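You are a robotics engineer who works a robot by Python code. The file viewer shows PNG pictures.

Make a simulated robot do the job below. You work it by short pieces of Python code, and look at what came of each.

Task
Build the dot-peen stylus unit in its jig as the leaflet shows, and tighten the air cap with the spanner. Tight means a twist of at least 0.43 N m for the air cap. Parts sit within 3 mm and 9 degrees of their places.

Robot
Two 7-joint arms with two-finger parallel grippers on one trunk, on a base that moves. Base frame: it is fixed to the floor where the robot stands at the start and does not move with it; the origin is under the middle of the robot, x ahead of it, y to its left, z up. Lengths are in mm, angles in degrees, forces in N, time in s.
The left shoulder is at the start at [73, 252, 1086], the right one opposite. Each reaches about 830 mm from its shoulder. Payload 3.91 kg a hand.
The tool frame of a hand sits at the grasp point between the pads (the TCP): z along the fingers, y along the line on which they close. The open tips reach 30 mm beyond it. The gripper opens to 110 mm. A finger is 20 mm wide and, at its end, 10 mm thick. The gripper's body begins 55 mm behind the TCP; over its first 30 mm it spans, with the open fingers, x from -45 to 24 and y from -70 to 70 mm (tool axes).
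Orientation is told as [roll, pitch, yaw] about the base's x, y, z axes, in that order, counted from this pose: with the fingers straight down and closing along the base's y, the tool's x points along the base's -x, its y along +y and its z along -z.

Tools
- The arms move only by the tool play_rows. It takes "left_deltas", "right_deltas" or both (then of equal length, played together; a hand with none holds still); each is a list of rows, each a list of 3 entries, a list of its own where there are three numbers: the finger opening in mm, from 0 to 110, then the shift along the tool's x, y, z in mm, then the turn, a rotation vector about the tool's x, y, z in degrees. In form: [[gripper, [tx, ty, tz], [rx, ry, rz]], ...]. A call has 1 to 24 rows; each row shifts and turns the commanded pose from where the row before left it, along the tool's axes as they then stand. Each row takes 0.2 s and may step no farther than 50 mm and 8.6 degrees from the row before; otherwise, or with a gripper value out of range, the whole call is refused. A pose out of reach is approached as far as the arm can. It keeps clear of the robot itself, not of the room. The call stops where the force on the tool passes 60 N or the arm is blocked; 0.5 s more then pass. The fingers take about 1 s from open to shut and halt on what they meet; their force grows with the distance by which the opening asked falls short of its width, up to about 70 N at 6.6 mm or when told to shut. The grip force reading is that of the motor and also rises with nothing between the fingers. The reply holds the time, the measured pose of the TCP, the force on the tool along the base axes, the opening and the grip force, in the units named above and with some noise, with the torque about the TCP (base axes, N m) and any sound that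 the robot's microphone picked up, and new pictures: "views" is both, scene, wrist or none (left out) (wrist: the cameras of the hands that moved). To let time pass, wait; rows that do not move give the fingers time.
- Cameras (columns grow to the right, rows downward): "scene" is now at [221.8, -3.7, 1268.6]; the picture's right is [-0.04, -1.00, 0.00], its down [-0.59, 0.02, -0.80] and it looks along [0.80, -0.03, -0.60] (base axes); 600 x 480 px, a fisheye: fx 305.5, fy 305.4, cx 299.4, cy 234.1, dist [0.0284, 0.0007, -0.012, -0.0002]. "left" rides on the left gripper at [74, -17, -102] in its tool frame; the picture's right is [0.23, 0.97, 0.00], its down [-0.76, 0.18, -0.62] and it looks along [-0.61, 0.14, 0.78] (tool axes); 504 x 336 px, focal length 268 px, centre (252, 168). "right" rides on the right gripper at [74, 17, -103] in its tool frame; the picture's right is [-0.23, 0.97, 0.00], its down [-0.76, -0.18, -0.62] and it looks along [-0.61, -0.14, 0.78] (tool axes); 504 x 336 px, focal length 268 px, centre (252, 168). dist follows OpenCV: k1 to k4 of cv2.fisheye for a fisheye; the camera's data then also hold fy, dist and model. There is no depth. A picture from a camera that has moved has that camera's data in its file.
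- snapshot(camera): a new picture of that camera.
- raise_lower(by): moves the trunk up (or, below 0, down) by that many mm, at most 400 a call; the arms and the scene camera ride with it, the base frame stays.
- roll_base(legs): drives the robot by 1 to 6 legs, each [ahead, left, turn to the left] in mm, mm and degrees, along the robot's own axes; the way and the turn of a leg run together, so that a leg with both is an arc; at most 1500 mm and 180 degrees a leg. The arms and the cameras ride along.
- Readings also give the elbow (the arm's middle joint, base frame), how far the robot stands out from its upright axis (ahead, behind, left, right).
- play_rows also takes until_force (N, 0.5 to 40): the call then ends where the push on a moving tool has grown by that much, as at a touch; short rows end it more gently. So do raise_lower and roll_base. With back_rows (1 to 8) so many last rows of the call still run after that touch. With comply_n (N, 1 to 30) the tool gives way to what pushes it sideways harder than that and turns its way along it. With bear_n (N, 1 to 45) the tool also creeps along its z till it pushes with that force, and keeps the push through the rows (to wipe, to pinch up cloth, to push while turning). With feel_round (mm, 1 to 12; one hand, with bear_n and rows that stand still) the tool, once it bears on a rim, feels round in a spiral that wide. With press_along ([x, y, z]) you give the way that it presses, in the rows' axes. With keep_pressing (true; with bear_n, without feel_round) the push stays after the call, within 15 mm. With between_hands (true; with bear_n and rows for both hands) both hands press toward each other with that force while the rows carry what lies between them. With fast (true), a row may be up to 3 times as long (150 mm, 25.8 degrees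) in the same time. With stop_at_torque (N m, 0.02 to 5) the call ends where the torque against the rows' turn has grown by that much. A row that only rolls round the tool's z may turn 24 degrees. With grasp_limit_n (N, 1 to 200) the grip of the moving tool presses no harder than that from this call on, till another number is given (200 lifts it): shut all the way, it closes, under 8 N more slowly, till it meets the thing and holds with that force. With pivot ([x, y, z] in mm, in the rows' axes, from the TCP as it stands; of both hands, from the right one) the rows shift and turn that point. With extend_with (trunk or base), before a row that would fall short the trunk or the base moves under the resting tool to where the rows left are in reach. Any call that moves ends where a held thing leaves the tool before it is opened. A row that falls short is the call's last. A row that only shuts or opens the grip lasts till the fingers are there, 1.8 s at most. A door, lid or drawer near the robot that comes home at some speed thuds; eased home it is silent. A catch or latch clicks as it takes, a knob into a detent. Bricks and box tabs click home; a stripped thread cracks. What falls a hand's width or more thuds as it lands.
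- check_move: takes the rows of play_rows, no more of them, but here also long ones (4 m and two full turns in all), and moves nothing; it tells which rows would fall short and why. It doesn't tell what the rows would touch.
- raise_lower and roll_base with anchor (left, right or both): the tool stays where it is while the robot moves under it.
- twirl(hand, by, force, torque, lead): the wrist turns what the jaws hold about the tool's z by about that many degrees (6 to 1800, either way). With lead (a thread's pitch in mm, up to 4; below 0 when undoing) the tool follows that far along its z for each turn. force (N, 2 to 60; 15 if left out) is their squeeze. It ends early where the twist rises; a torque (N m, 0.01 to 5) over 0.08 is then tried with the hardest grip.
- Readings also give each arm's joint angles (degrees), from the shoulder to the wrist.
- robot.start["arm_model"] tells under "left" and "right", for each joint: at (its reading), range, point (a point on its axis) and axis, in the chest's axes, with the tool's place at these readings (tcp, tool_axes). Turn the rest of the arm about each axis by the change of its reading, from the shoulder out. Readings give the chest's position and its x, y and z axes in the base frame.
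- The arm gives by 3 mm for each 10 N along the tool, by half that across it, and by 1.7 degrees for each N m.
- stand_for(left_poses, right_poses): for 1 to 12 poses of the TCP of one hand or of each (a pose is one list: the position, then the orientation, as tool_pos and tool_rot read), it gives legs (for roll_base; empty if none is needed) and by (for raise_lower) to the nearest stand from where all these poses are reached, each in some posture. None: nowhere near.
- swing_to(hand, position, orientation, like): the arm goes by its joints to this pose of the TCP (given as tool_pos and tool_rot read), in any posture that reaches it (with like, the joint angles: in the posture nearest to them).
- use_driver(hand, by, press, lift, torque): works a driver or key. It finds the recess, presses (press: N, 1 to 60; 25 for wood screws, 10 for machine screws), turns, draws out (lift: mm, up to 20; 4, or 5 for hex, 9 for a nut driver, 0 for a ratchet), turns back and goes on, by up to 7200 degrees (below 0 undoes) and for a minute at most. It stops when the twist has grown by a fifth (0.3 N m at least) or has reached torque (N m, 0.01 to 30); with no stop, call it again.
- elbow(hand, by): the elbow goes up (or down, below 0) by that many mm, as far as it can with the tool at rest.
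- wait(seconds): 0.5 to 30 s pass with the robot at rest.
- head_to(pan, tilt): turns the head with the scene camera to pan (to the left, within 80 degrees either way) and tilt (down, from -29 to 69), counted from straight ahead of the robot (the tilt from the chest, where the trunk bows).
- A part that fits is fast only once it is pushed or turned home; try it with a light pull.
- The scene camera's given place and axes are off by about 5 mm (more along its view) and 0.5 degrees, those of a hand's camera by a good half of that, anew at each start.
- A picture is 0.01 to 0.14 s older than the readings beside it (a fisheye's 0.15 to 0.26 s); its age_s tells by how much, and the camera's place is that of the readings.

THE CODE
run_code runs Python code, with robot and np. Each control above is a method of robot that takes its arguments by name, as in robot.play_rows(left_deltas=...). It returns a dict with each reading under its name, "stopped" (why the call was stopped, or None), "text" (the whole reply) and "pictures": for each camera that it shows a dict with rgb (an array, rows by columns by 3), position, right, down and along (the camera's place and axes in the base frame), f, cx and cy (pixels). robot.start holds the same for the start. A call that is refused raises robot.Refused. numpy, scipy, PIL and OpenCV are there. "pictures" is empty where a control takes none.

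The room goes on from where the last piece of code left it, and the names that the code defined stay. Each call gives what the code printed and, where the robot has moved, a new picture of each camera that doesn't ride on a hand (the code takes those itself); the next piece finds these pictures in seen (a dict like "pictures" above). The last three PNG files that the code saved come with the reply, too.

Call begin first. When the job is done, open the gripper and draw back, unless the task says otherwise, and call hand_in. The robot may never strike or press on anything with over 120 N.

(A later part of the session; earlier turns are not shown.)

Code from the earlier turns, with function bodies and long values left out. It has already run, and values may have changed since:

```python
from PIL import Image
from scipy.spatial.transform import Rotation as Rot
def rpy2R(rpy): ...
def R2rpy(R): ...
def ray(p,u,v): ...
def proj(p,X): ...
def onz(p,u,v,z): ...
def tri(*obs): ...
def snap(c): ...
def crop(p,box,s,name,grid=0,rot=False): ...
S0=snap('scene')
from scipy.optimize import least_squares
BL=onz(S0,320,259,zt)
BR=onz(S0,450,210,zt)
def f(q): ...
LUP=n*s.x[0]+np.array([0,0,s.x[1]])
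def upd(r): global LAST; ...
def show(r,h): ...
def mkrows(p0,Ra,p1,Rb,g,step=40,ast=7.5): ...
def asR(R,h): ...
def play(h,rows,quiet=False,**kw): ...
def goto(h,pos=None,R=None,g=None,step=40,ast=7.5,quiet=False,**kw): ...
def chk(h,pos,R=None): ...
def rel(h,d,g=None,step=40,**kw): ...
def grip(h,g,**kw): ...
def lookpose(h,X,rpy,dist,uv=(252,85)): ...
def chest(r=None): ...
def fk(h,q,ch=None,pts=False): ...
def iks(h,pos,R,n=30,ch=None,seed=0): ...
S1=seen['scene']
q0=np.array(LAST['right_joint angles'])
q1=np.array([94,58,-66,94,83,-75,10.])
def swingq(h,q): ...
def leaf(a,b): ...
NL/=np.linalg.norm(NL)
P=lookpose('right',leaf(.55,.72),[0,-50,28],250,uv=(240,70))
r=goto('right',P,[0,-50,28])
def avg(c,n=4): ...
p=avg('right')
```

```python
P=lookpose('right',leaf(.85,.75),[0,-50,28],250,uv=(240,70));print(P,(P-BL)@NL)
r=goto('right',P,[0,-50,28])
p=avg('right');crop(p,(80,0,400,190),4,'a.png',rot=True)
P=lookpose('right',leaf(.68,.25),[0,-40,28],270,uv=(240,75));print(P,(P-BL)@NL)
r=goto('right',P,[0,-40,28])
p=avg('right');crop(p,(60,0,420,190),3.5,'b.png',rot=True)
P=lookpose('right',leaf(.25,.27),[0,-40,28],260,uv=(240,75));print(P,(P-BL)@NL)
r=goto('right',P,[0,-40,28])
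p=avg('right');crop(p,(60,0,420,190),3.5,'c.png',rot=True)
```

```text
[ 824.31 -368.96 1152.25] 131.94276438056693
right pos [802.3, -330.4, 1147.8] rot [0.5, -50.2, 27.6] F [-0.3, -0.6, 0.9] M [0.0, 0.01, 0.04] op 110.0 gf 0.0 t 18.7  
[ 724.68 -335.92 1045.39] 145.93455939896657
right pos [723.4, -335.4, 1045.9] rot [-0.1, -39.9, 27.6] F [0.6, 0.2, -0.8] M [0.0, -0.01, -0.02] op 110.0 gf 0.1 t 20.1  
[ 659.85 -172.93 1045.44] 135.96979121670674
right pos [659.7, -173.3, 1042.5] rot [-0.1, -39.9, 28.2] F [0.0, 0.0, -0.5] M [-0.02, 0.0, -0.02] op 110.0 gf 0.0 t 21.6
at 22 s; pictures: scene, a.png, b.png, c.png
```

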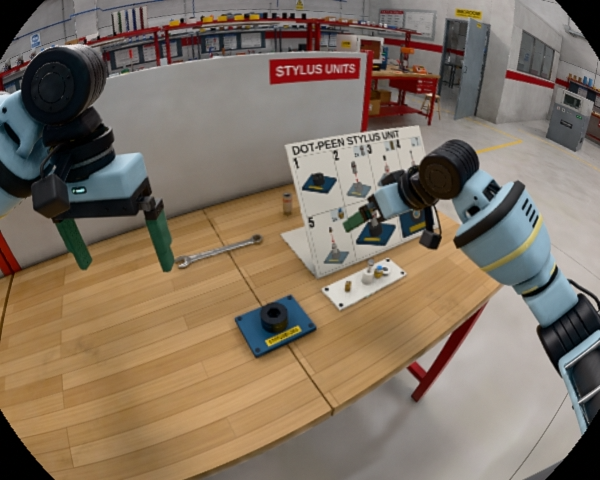

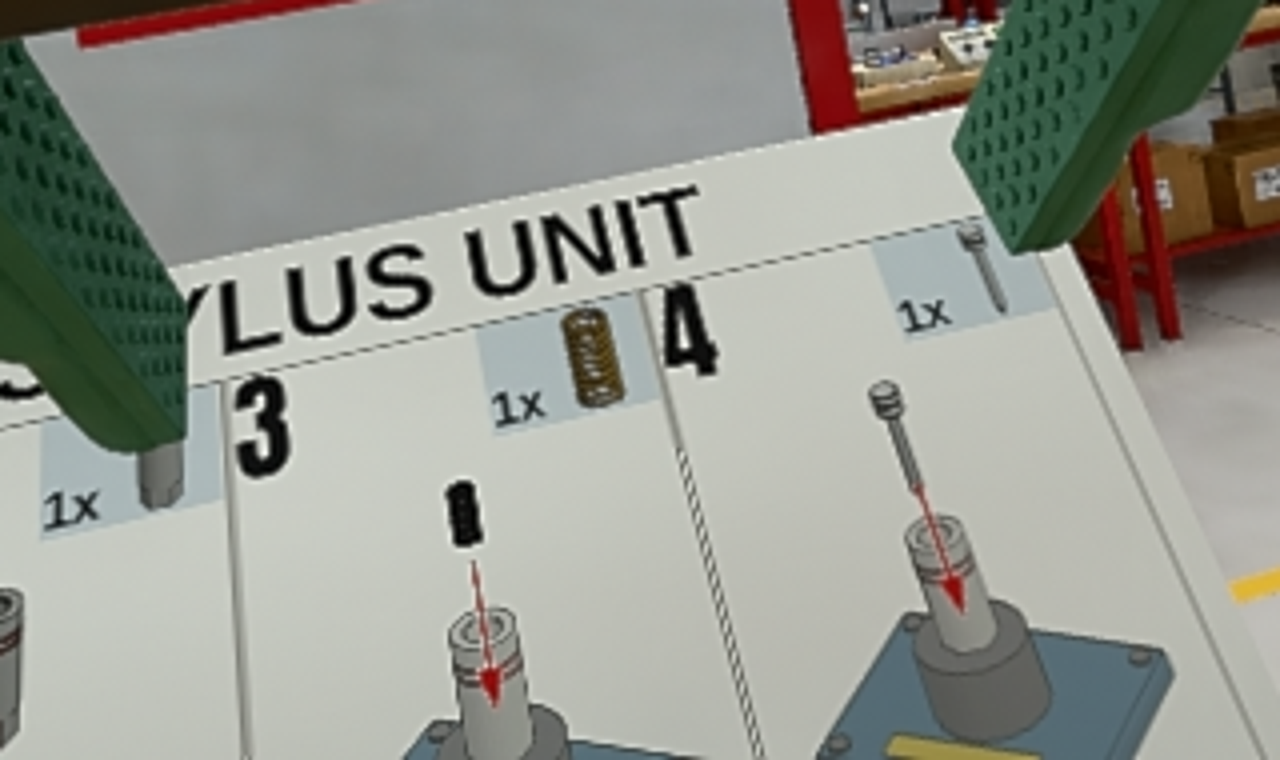

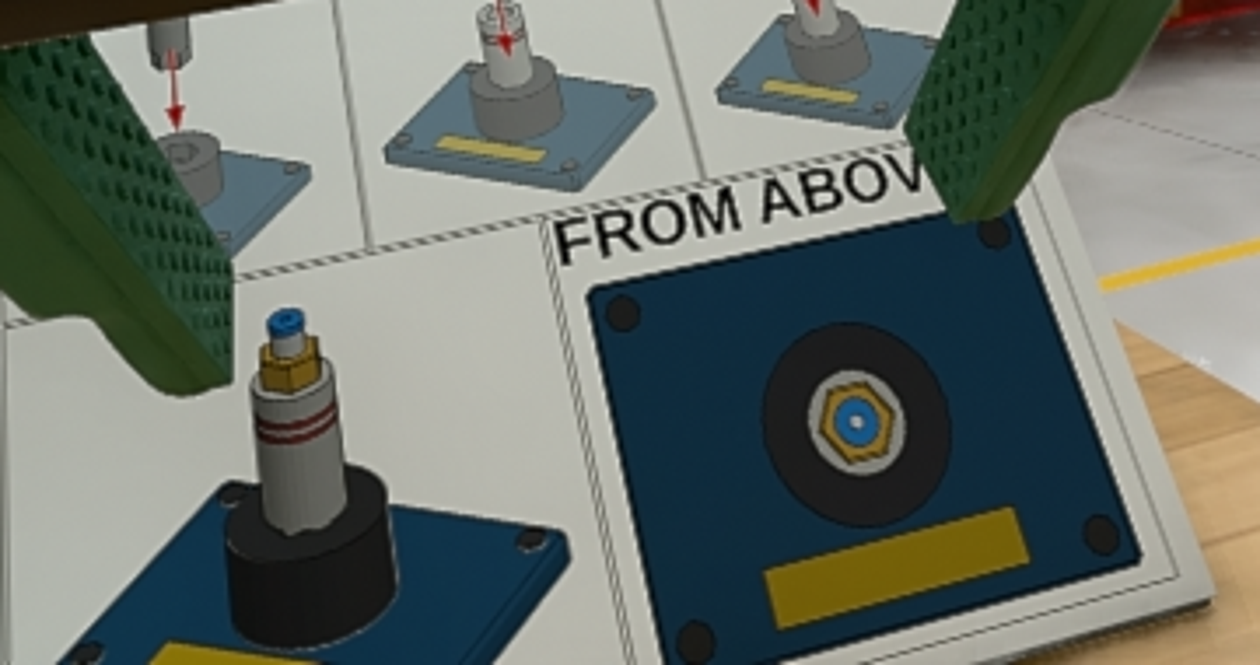

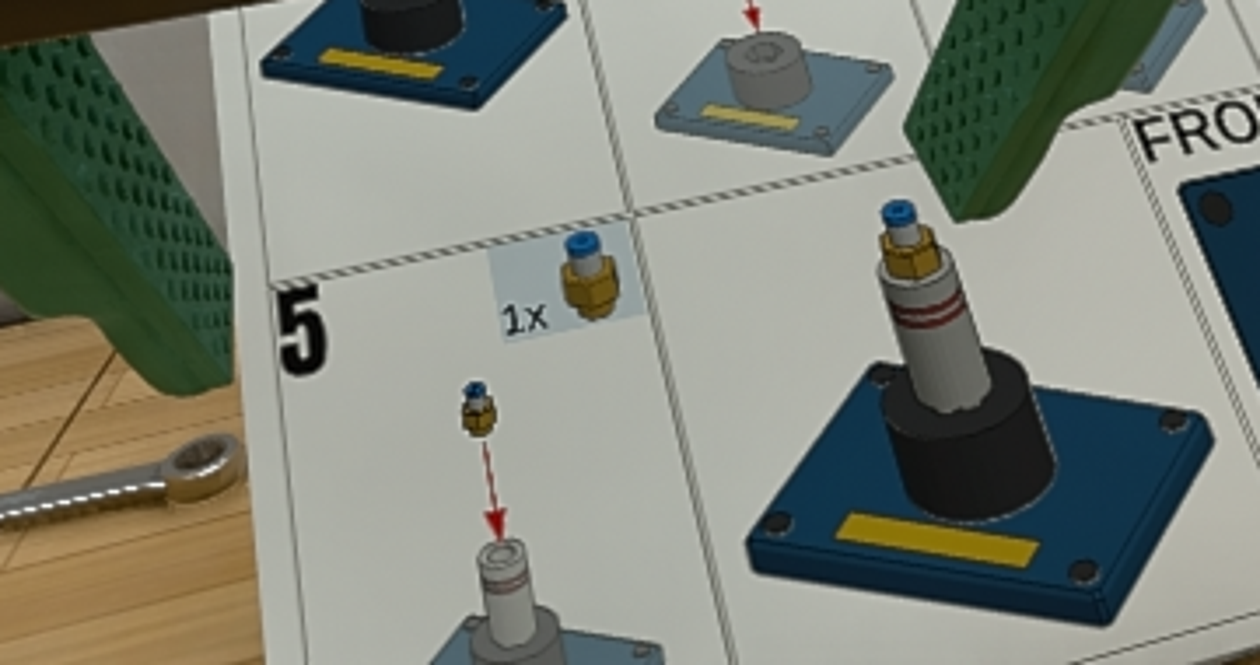

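```python
V={}
T=np.array([655,-185,890.])
P=lookpose('right',T,[0,-10,28],230,uv=(240,75));print(P)
r=goto('right',P,[0,-10,28]);print(r['right_joint angles'])
V['t1']=p=avg('right');crop(p,(60,0,420,190),3.5,'a.png',grid=20)
```

```text
[ 634.02 -185.6  1001.92]
right pos [631.9, -184.7, 1006.4] rot [-0.2, -10.2, 28.3] F [0.2, 0.1, 0.6] M [0.02, 0.04, 0.01] op 110.0 gf 0.1 t 22.9  
[96.7, 23.6, -53.5, 73.1, 62.5, -101.9, 10.5]
at 23 s; pictures: scene, a.png
```

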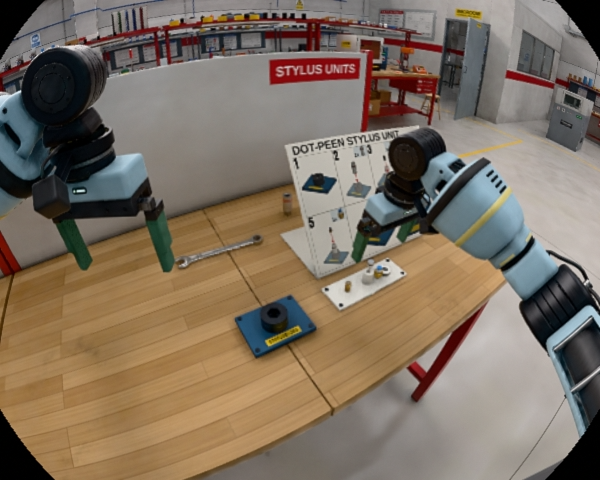

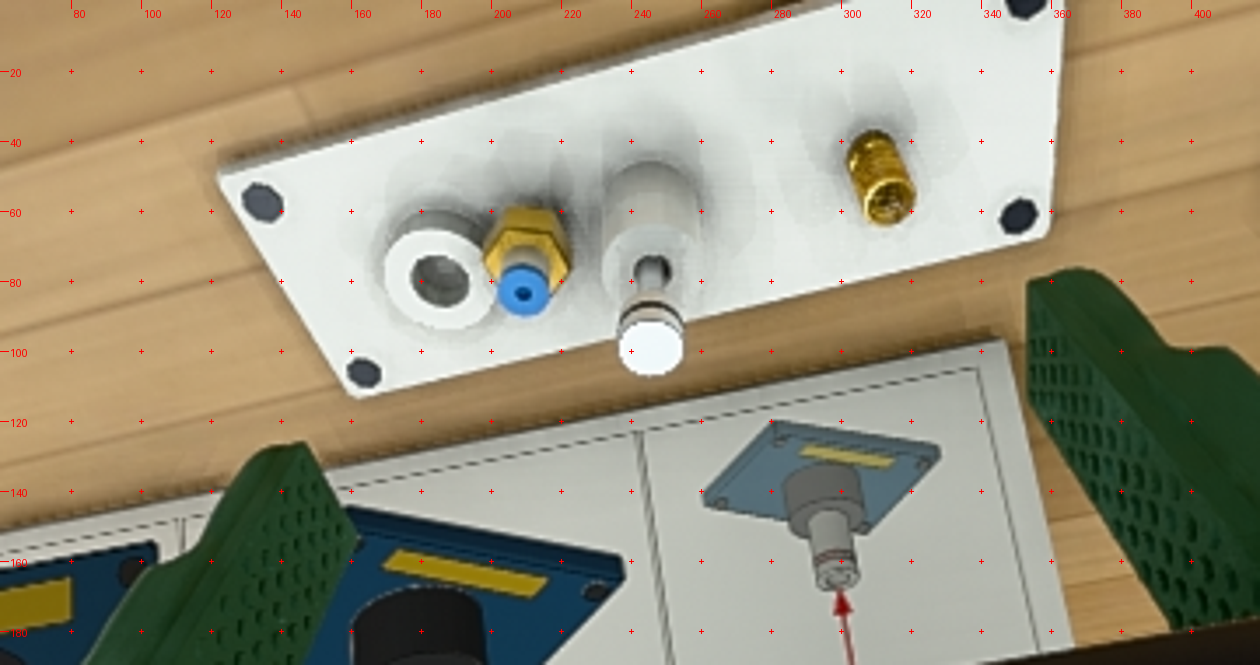

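```python
def view(h,name,T,rpy,dist,uv=(240,75),box=(60,0,420,190),s=3.5,fn=None):
    P=lookpose(h,T,rpy,dist,uv=uv)
    r=goto(h,P,rpy);print(r[h+'_joint angles'])
    robot.wait(seconds=.5);r=upd(robot.wait(seconds=.5))
    p=avg(h);p['tp']=np.array(r[h+'_tool_pos']);p['tR']=rpy2R(r[h+'_tool_rot']);p['h']=h;V[name]=p
    if fn: crop(p,box,s,fn,grid=20)
    return p
T=np.array([655,-185,885.])
view('right','t2',T,[0,-12,75],240,fn='a.png')
view('right','t3',T,[0,-40,28],220,fn='b.png')
view('right','t4',T,[0,-12,-20],240,fn='c.png');
```

```text
right pos [640.7, -208.8, 1001.7] rot [0.1, -11.9, 75.2] F [0.0, 0.4, 0.3] M [-0.03, -0.01, -0.02] op 110.0 gf 0.0 t 24.8  
[98.5, 25.0, -53.6, 64.1, 71.8, -100.7, -43.1]
right pos [595.4, -206.3, 968.0] rot [0.6, -40.3, 27.6] F [0.2, -0.2, -0.1] M [-0.01, -0.01, 0.0] op 110.0 gf 0.0 t 27.9  
[72.6, 41.2, -42.6, 105.7, 51.9, -74.0, 17.7]
right pos [633.4, -166.9, 1003.8] rot [-0.4, -12.1, -20.4] F [-0.6, 0.8, 0.2] M [0.03, -0.03, 0.01] op 110.0 gf 0.0 t 30.9  
[94.5, 17.1, -50.3, 73.4, 48.4, -109.0, 59.2]
at 32 s; pictures: scene, a.png, b.png, c.png
```

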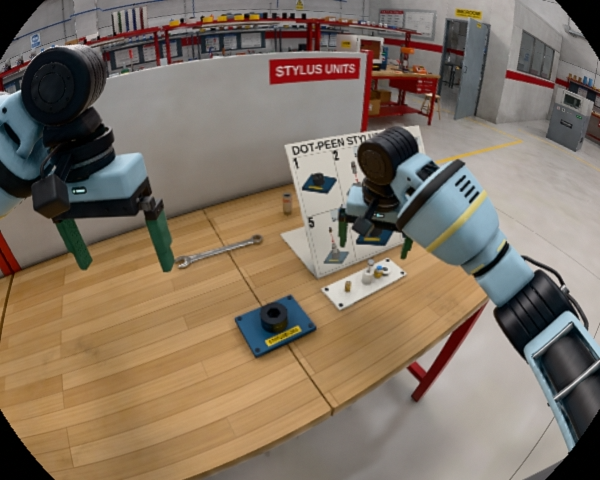

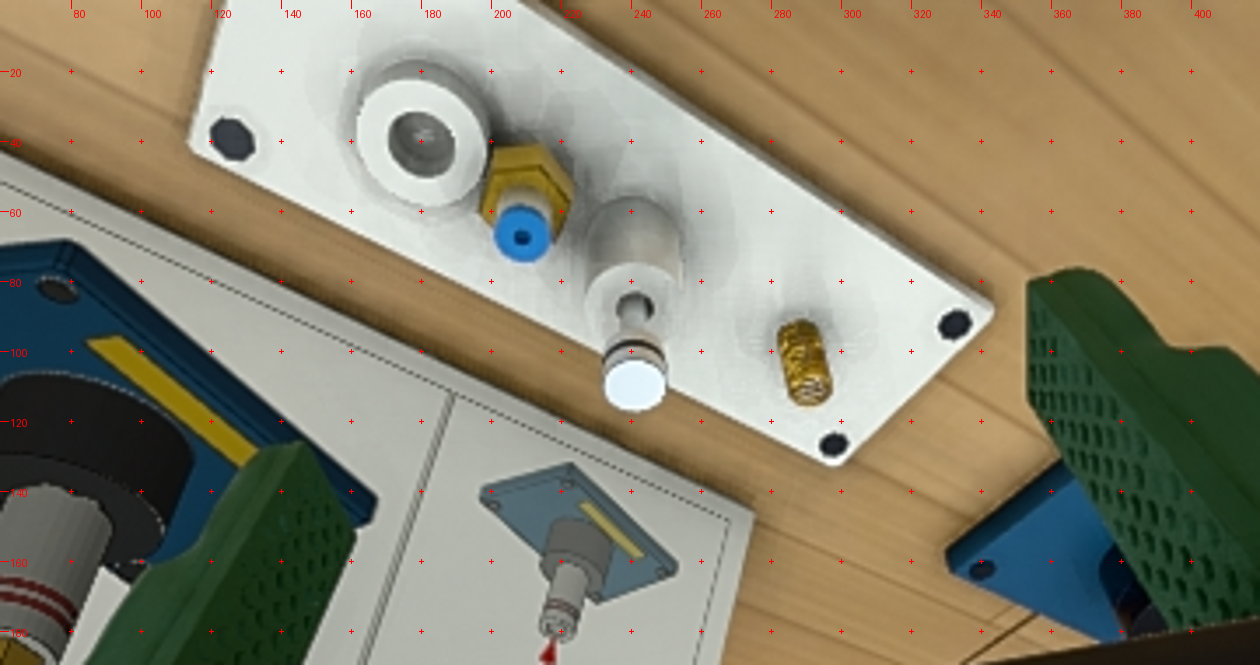

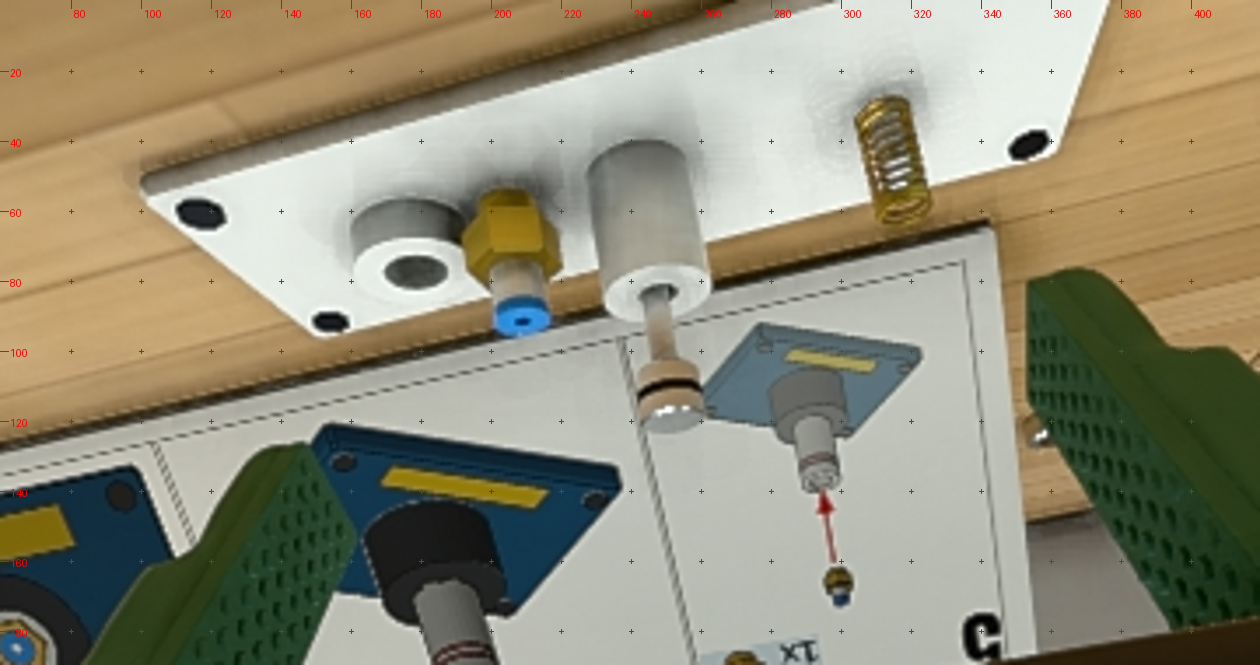

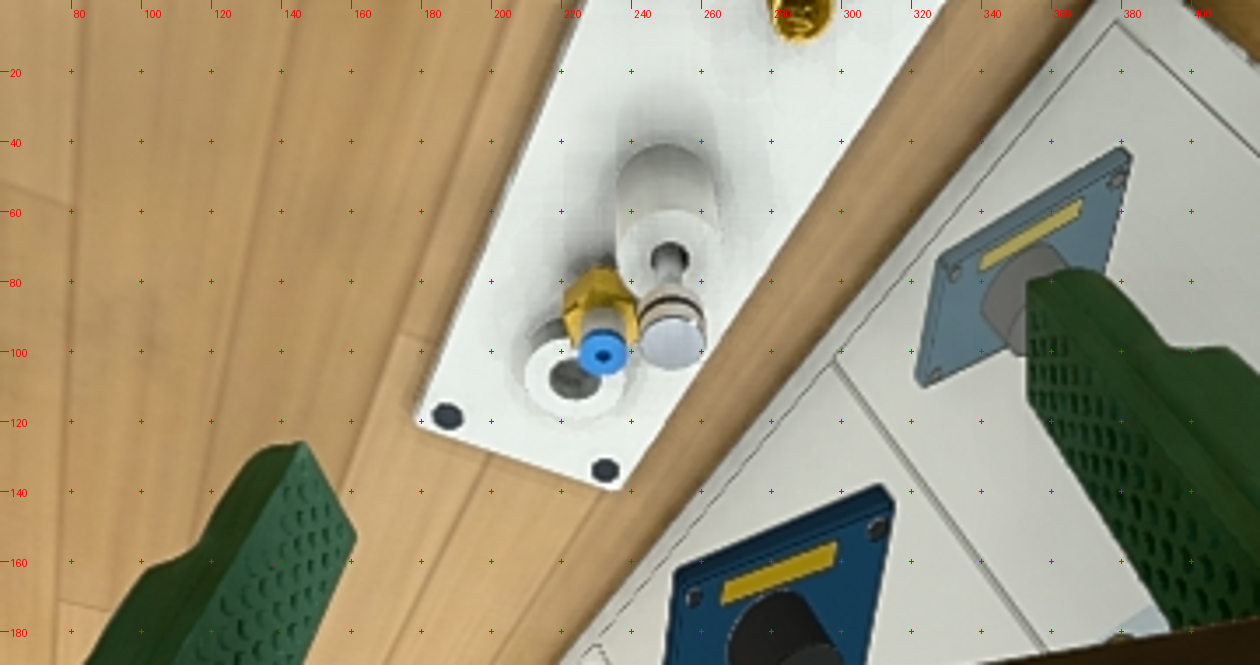

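```python
J=np.array([548,31,890.])
r=goto('left',[440,330,1150],None)
view('right','j1',J,[0,-12,28],230,fn='a.png')
view('right','j2',J,[0,-15,90],230,fn='b.png')
view('right','j3',J,[0,-42,45],220,fn='c.png');
```

```text
left pos [438.3, 329.3, 1148.8] rot [-0.1, 0.0, 0.0] F [-1.3, 0.4, 1.1] M [0.0, -0.01, 0.01] op 110.2 gf 0.1 t 33.2  
right pos [522.9, 30.8, 1002.6] rot [-0.3, -12.1, 27.8] F [0.0, 0.5, -0.1] M [-0.01, -0.01, 0.04] op 110.0 gf 0.0 t 35.1  
[97.9, 6.2, -66.7, 86.8, 63.2, -101.5, 44.0]
right pos [540.2, 3.4, 1000.1] rot [0.0, -15.1, 90.4] F [-0.2, 0.1, -0.5] M [-0.04, 0.0, 0.0] op 110.0 gf 0.1 t 38.2  
[98.7, 12.2, -65.2, 80.7, 78.6, -94.7, -26.6]
right pos [495.6, -11.7, 969.7] rot [-0.1, -42.2, 44.9] F [-0.1, 0.1, 0.1] M [-0.02, 0.02, 0.0] op 110.0 gf 0.1 t 41.0  
[78.7, 26.5, -61.4, 117.0, 43.8, -76.4, 31.1]
at 42 s; pictures: scene, a.png, b.png, c.png
```

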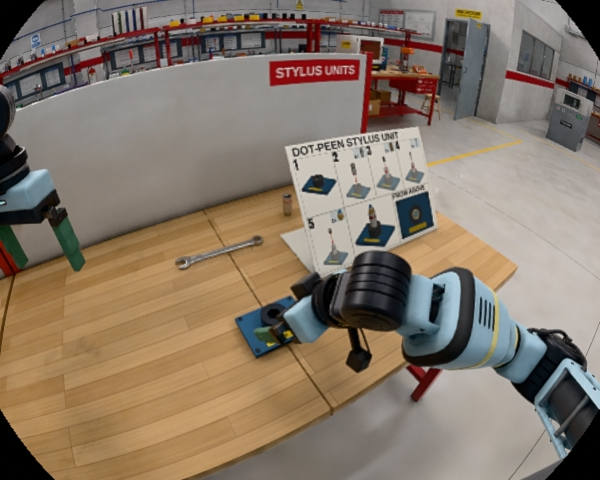

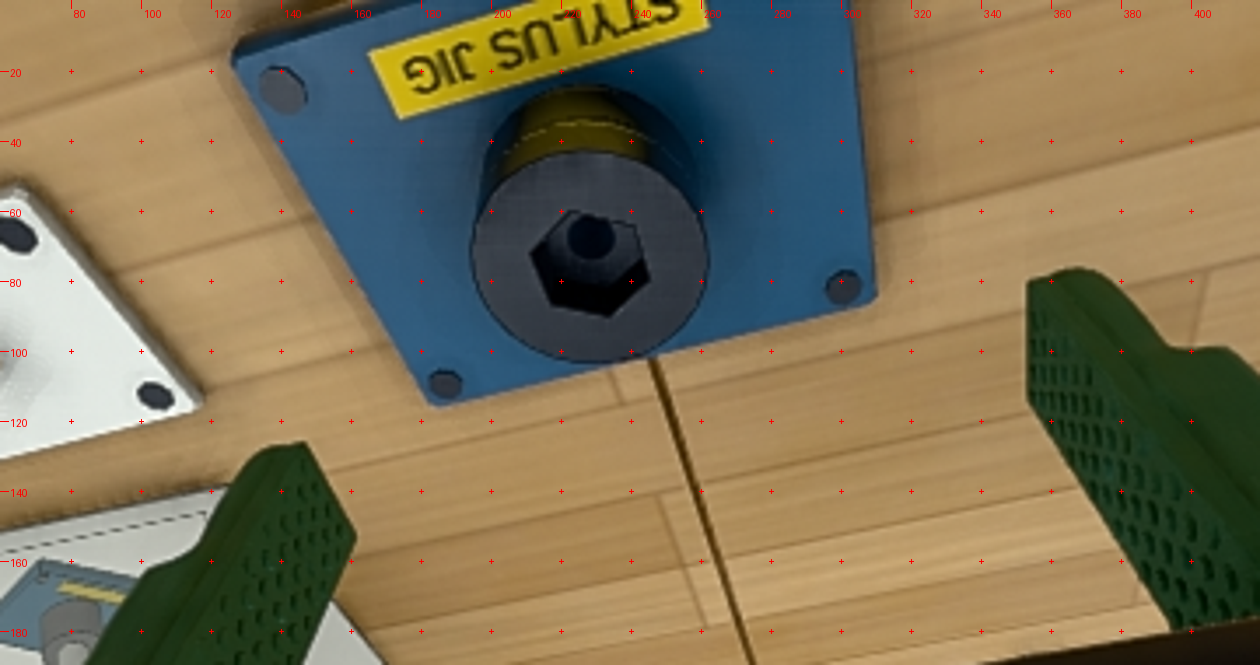

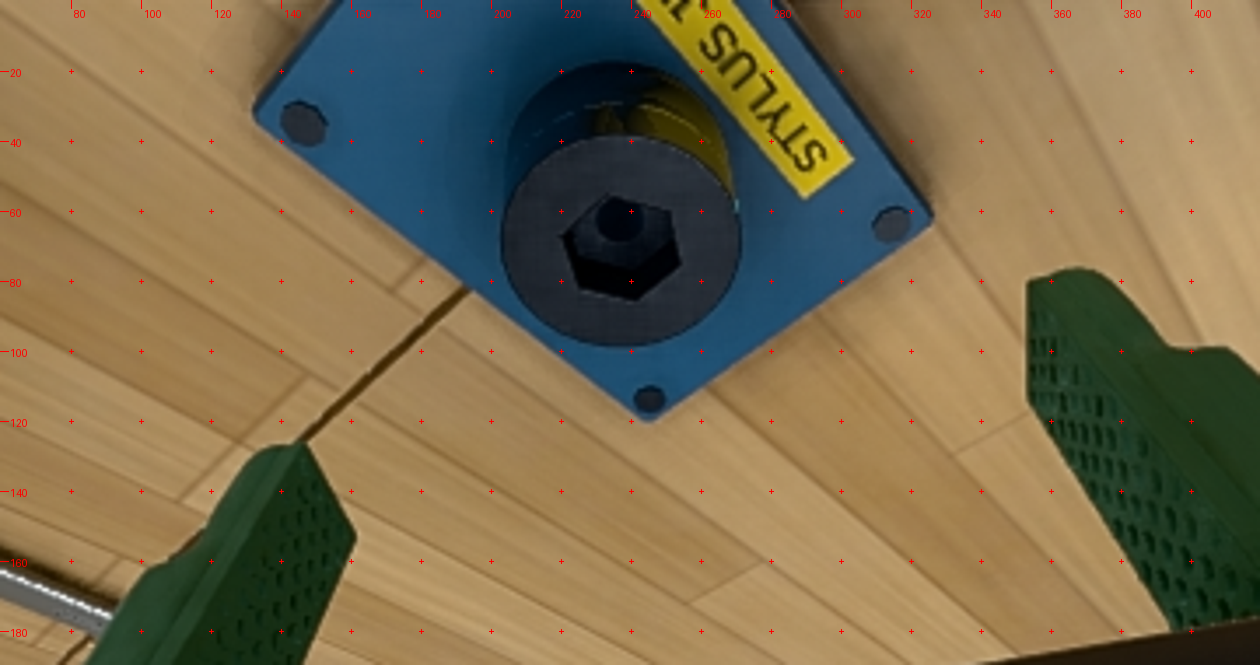

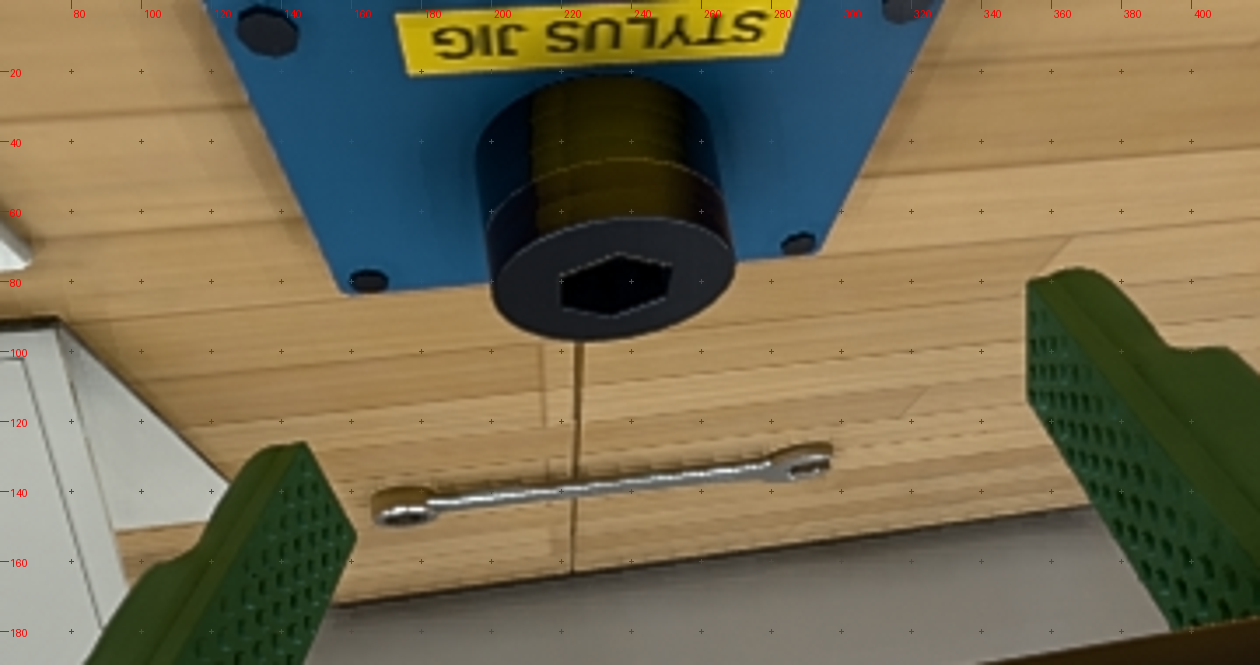

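```python
def cu(X,Y,box=(60,0),s=3.5): return (X/s+box[0]-.5,Y/s+box[1]-.5)
OB={'t1':dict(A=(263,203),B=(364,373),C=(1018,216),blue=(523,293),pin=(651,347),ring=(440,281),spr=(889,200)),
't2':dict(B=(232,139),C=(833,444),D=(955,325),blue=(522,237),pin=(635,385),ring=(421,144),FR=(982,569)),
't3':dict(A=(201,214),B=(330,321),C=(1029,145),blue=(522,321),ring=(416,272),spr=(904,208)),
't4':dict(A=(447,416),B=(605,470),blue=(603,355),pin=(672,343),ring=(575,379)),
'j1':dict(D=(16,235),C=(155,395),NR=(283,90),FR=(445,384),FL=(843,287),h1=(530,254),h2=(572,209),h3=(636,224),h4=(651,277),h5=(610,318),h6=(546,305)),
'j2':dict(FR=(304,124),FL=(650,399),NL=(891,224),h2=(671,210),h3=(682,263),h4=(636,302),h5=(577,290),h6=(561,235),h1=(609,194)),
'j3':dict(NR=(268,31),FR=(368,281),FL=(798,243),h1=(560,277),h2=(616,253),h3=(671,261),h4=(669,295),h5=(610,318),h6=(561,309))}
OB={v:{k:cu(*x) for k,x in d.items()} for v,d in OB.items()}
CAL={'left':np.zeros(6),'right':np.zeros(6)}
def corr(p,c=None):
    if p.get('cor') : return p
    c=CAL[p['h']] if c is None else c
    M=np.array([p['right'],p['down'],p['along']]).T
    U,_,Vt=np.linalg.svd(M);M=U@Vt
    M2=M@Rot.from_rotvec(c[3:6],degrees=True).as_matrix()
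    q=dict(p);q.update(position=p['position']+M@c[:3],right=M2[:,0],down=M2[:,1],along=M2[:,2],cor=True);return q
def ba(OB,h,verbose=True):
    names=sorted({k for d in OB.values() for k in d if sum(k in e for e in OB.values())>1})
    X0=[tri(*[(V[v],*d[k]) for v,d in OB.items() if k in d])[0] for k in names]
    vs=list(OB)
    def f(x):
        c=x[:6];X=x[6:6+3*len(names)].reshape(-1,3);E=x[6+3*len(names):].reshape(-1,6);res=[c[:3]/3,c[3:]/.4,(E[:,:3]/.2).ravel(),(E[:,3:]/.06).ravel()]
        for i,v in enumerate(vs):
            q=corr(V[v],c+E[i])
            for k,uv in OB[v].items():
                if k in names: res.append((proj(q,X[names.index(k)])-uv)/.3)
        return np.concatenate(res)
    s=least_squares(f,np.r_[np.zeros(6),np.ravel(X0),np.zeros(6*len(vs))])
    sd=np.sqrt(np.diag(np.linalg.inv(s.jac.T@s.jac)))
    print('cal',s.x[:6],'sd',sd[:6],'rms px',np.std(s.fun[6+6*len(vs):])*.3)
    P={k:s.x[6+3*i:9+3*i] for i,k in enumerate(names)}
    if verbose:
        for i,k in enumerate(names): print(k,P[k],sd[6+3*i:9+3*i])
        print(s.x[6+3*len(names):].reshape(-1,6))
    return s.x[:6],P
for v in V: V[v]['h']='right'
c,PT=ba(OB,'right')
```

```text
cal [ 0.68  1.87  2.74 -0.48  0.38  0.4 ] sd [0.61 0.87 0.63 0.16 0.14 0.09] rms px 0.2203157562596712
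A [ 678.85 -267.79  866.75] [0.53 0.45 0.8 ]
B [ 724.45 -242.81  866.58] [0.51 0.43 0.88]
C [636.17 -83.43 867.26] [0.39 0.42 0.73]
D [ 590.64 -108.06  867.54] [0.39 0.45 0.76]
FL [555.71  94.58 873.2 ] [0.51 0.56 0.85]
FR [609.28  -3.42 873.63] [0.43 0.37 0.75]
NR [537.19 -42.61 874.44] [0.46 0.35 0.69]
blue [ 670.14 -203.6   896.16] [0.35 0.34 0.76]
h1 [546.09  12.24 903.27] [0.37 0.34 0.7 ]
h2 [534.67  19.02 902.85] [0.36 0.35 0.7 ]
h3 [535.3   32.92 901.6 ] [0.38 0.37 0.71]
h4 [546.85  39.62 902.07] [0.4  0.38 0.73]
h5 [558.94  32.44 902.65] [0.4  0.38 0.73]
h6 [557.76  18.15 903.58] [0.39 0.35 0.72]
pin [ 657.76 -176.9   926.3 ] [0.32 0.32 0.83]
ring [ 684.29 -223.77  875.88] [0.4  0.37 0.8 ]
spr [ 631.11 -127.17  890.26] [0.46 0.47 0.8 ]
[[ 0.19 -0.07 -0.2   0.06  0.05  0.01]
 [-0.14 -0.12 -0.07  0.04 -0.05  0.  ]
 [ 0.07  0.04  0.23 -0.05  0.02  0.01]
 [-0.07  0.03  0.02 -0.01 -0.02 -0.01]
 [-0.19  0.25  0.09 -0.09 -0.03 -0.04]
 [ 0.12  0.15  0.11 -0.05  0.03  0.03]
 [ 0.03 -0.26 -0.17  0.09 -0.    0.  ]]
at 42 s; pictures: none, as the robot has not moved
```

```python
CAL['right']=c
r=goto('right',[480,-150,1080],[0,-25,30])
r=goto('right',[420,-380,1100],[0,-25,20])
r=upd(robot.head_to(pan=0,tilt=69));crop(r['pictures']['scene'],(0,0,600,480),1.6,'a.png');S2=r['pictures']['scene']
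print({a:b for a,b in S2.items() if a!='rgb'});print(r['stands out'])
print(tri((S0,286.5,192),(S1,288,225)))
```

```text
right pos [482.0, -150.3, 1081.9] rot [-0.1, -25.0, 30.2] F [-0.2, -0.3, 0.3] M [-0.02, 0.01, -0.01] op 110.0 gf 0.1 t 43.4  
right pos [419.4, -379.0, 1101.0] rot [0.5, -25.2, 19.9] F [0.1, 0.3, 0.5] M [0.02, -0.01, 0.03] op 110.0 gf 0.1 t 45.0  
{'position': array([ 154.3,   -0. , 1318.1]), 'right': array([ 0., -1.,  0.]), 'down': array([-0.93, -0.  , -0.36]), 'along': array([ 0.36,  0.  , -0.93]), 'f': 305.5, 'cx': 299.4, 'cy': 234.1, 'fy': 305.4, 'dist': array([ 0.03,  0.  , -0.01, -0.  ]), 'model': 'fisheye', 'age_s': 0.194}
[491.0, 280.0, 600.0, 652.0]
(array([905.72,   0.29, 895.63]), [0.61, 0.61])
at 46 s; pictures: scene, a.png
```

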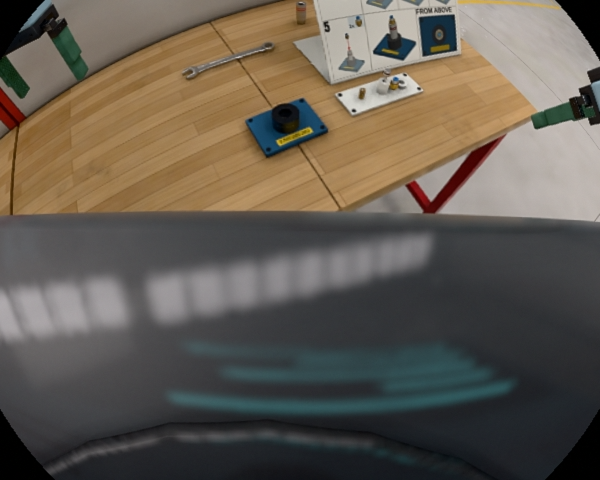

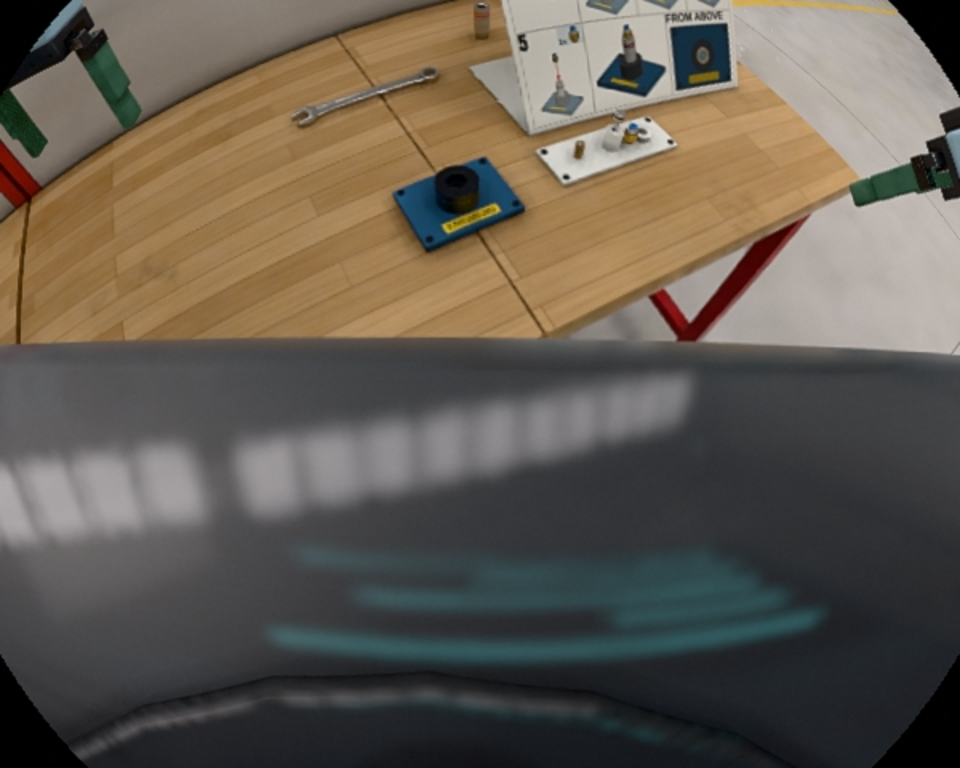

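```python
r=upd(robot.head_to(pan=0,tilt=38))
chk('right',[260,-480,1100],[0,-20,115])
r=goto('right',[260,-480,1100],[0,-20,115]);print(r['right_joint angles'])
p=avg('right',2);p['h']='right';V['self']=p;crop(p,(0,0,504,230),2.5,'a.png',grid=20)
```

```text
every row is in reach
right pos [257.2, -481.1, 1097.7] rot [0.4, -19.8, 115.1] F [-1.1, 0.1, 0.3] M [0.02, 0.03, -0.02] op 110.0 gf 0.1 t 50.7  
[85.5, 109.9, -49.9, 117.6, 124.1, -101.8, -100.0]
at 51 s; pictures: scene, a.png
```

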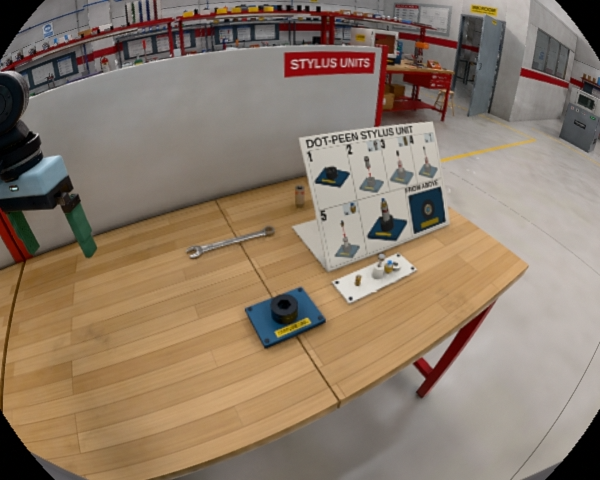

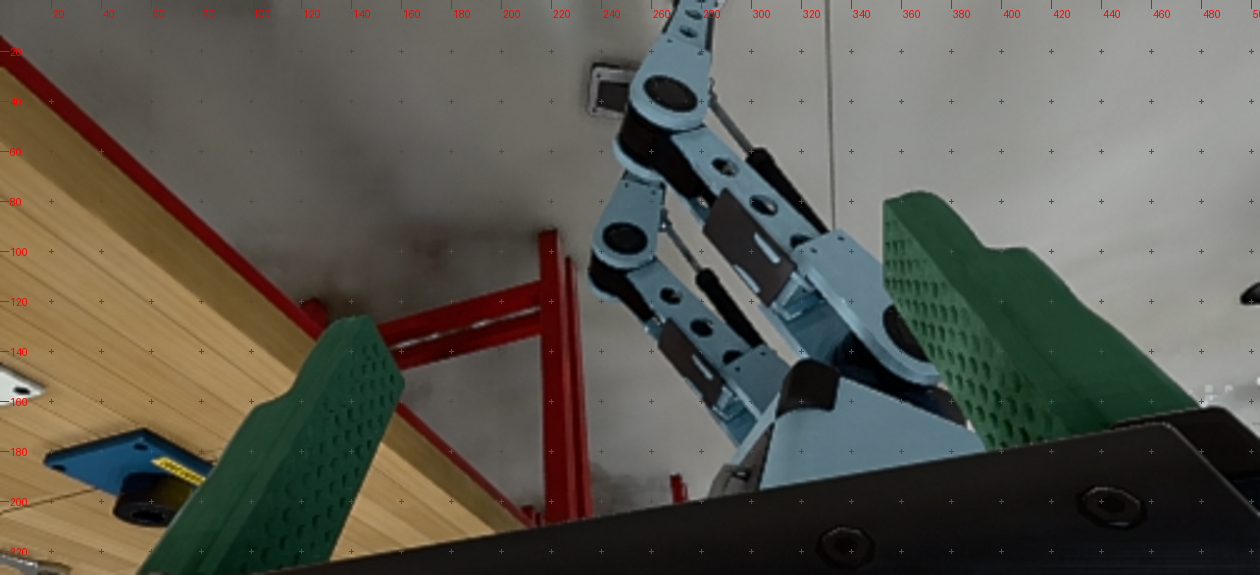

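```python
chk('right',[200,-480,1050],[0,-45,100])
r=goto('right',[200,-480,1050],[0,-45,100]);print(r['right_joint angles'])
p=avg('right',2);p['h']='right';V['self']=p=corr(p)
from PIL import ImageDraw
def overlay(p,box,s,name,polys=(),pts=(),grid=0,rot=False):
    crop(p,box,s,name,grid=grid);I=Image.open(name);D=ImageDraw.Draw(I)
    T=lambda X:tuple((proj(p,X)-np.array(box[:2])+.5)*s)
    for i,P in enumerate(polys): D.line([T(X) for X in P],fill=[(255,0,255),(0,255,0),(0,160,255),(255,128,0)][i%4])
    for X in pts:
        x,y=T(X);D.line([x-4,y,x+4,y],fill=(255,0,0));D.line([x,y-4,x,y+4],fill=(255,0,0))
    if rot:I=I.rotate(180)
    I.save(name)
overlay(p,(0,0,504,230),2.5,'a.png',polys=[[[x,0,z] for z in(600,1100)] for x in(0,100,200,300)]+[[[x,0,z] for x in(-100,300)] for z in(862,)],rot=True)
```

```text
every row is in reach
right pos [200.7, -479.5, 1051.4] rot [-0.3, -45.3, 99.9] F [0.7, -0.3, 0.4] M [0.01, 0.0, 0.01] op 110.0 gf 0.1 t 51.9  
[86.7, 121.2, -74.0, 114.2, 142.9, -92.2, -109.7]
at 52 s; pictures: scene, a.png
```

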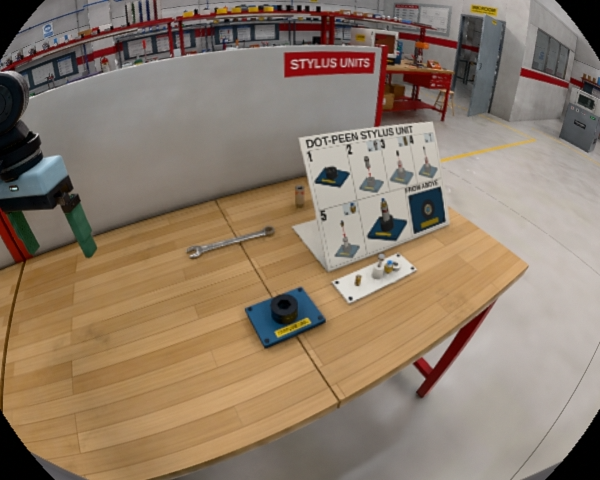

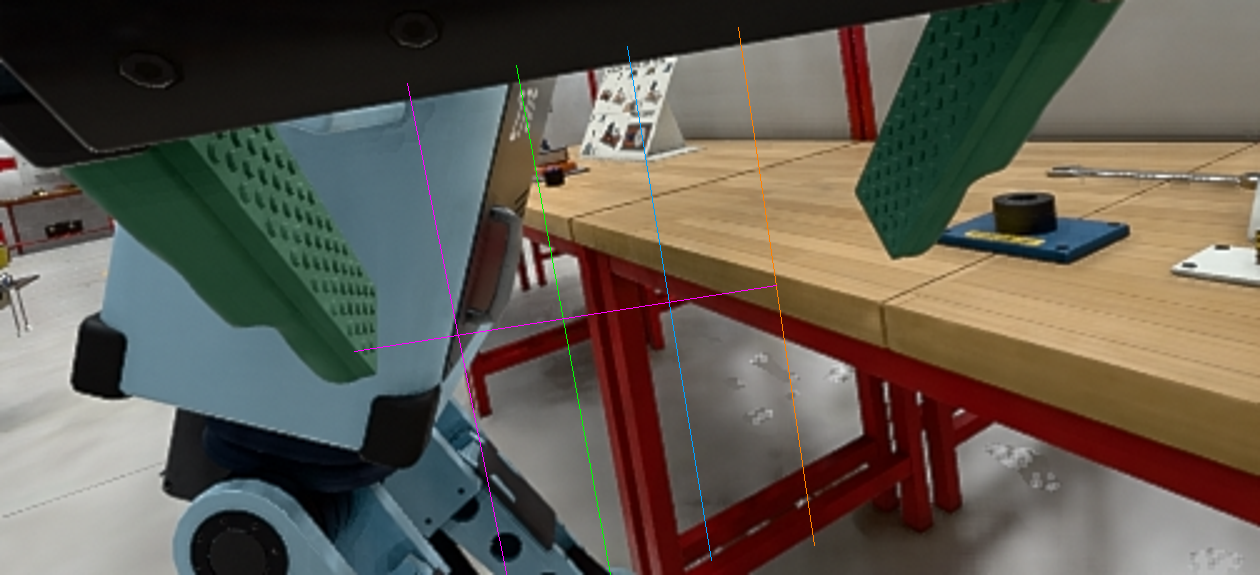

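```python
r=goto('right',[300,-480,1100],[0,-25,70]);r=goto('right',[400,-380,1130],[0,-25,25]);print(r['right_joint angles'])
for v in V: V[v]=corr(V[v])
print(tri((V['t1'],*cu(1003,339)),(V['t2'],*cu(755,513)),(V['t3'],*cu(992,228))))
print(tri((V['j1'],*cu(652,358)),(V['j1'],*cu(652,358))) if 0 else '')
zt=862
BL=onz(S0,320,259,zt);BR=onz(S0,450,210,zt)
e=(BR-BL)/np.linalg.norm(BR-BL);n=np.array([-e[1],e[0],0])
s=least_squares(f,[50,200]) if 0 else None
def ff(q):
    up=n*q[0]+np.array([0,0,q[1]])
    return np.r_[proj(S0,BL+up)-[285,109],proj(S0,BR+up)-[428,99]]
s=least_squares(ff,[50,200]);LUP=n*s.x[0]+np.array([0,0,s.x[1]]);print(BL,BR,n,LUP,BL+LUP)
S3=avg('scene');crop(S3,(170,110,350,280),6,'a.png',grid=10)
print(onz(S0,286.5,193,zt))
for uv in [(340,414),(538,252),(180,478)]: X=onz(S0,*uv,zt-40*(uv[0]!=538));print(X)
```

```text
right pos [300.1, -480.6, 1097.8] rot [-0.3, -25.0, 69.9] F [-0.6, 0.0, -0.2] M [-0.01, -0.05, 0.02] op 110.0 gf 0.0 t 53.5  
right pos [400.4, -379.2, 1130.7] rot [-0.4, -24.8, 25.3] F [0.5, -0.5, 0.7] M [-0.01, 0.01, -0.03] op 110.0 gf 0.1 t 55.3  
[66.7, 77.9, -10.2, 126.2, 94.8, -98.7, 17.4]
(array([671.06, -66.88, 865.85]), [0.86, 1.15, 0.76])

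[684.01 -64.41 862.  ] [ 864.01 -442.95  862.  ] [0.9  0.43 0.  ] [135.03  64.21 267.37] [ 819.04   -0.21 1129.37]
[961.6    1.34 862.  ]
[380.55 -69.6  822.  ]
[ 669.29 -626.34  862.  ]
[278.58 155.1  822.  ]
at 55 s; pictures: scene, a.png
```

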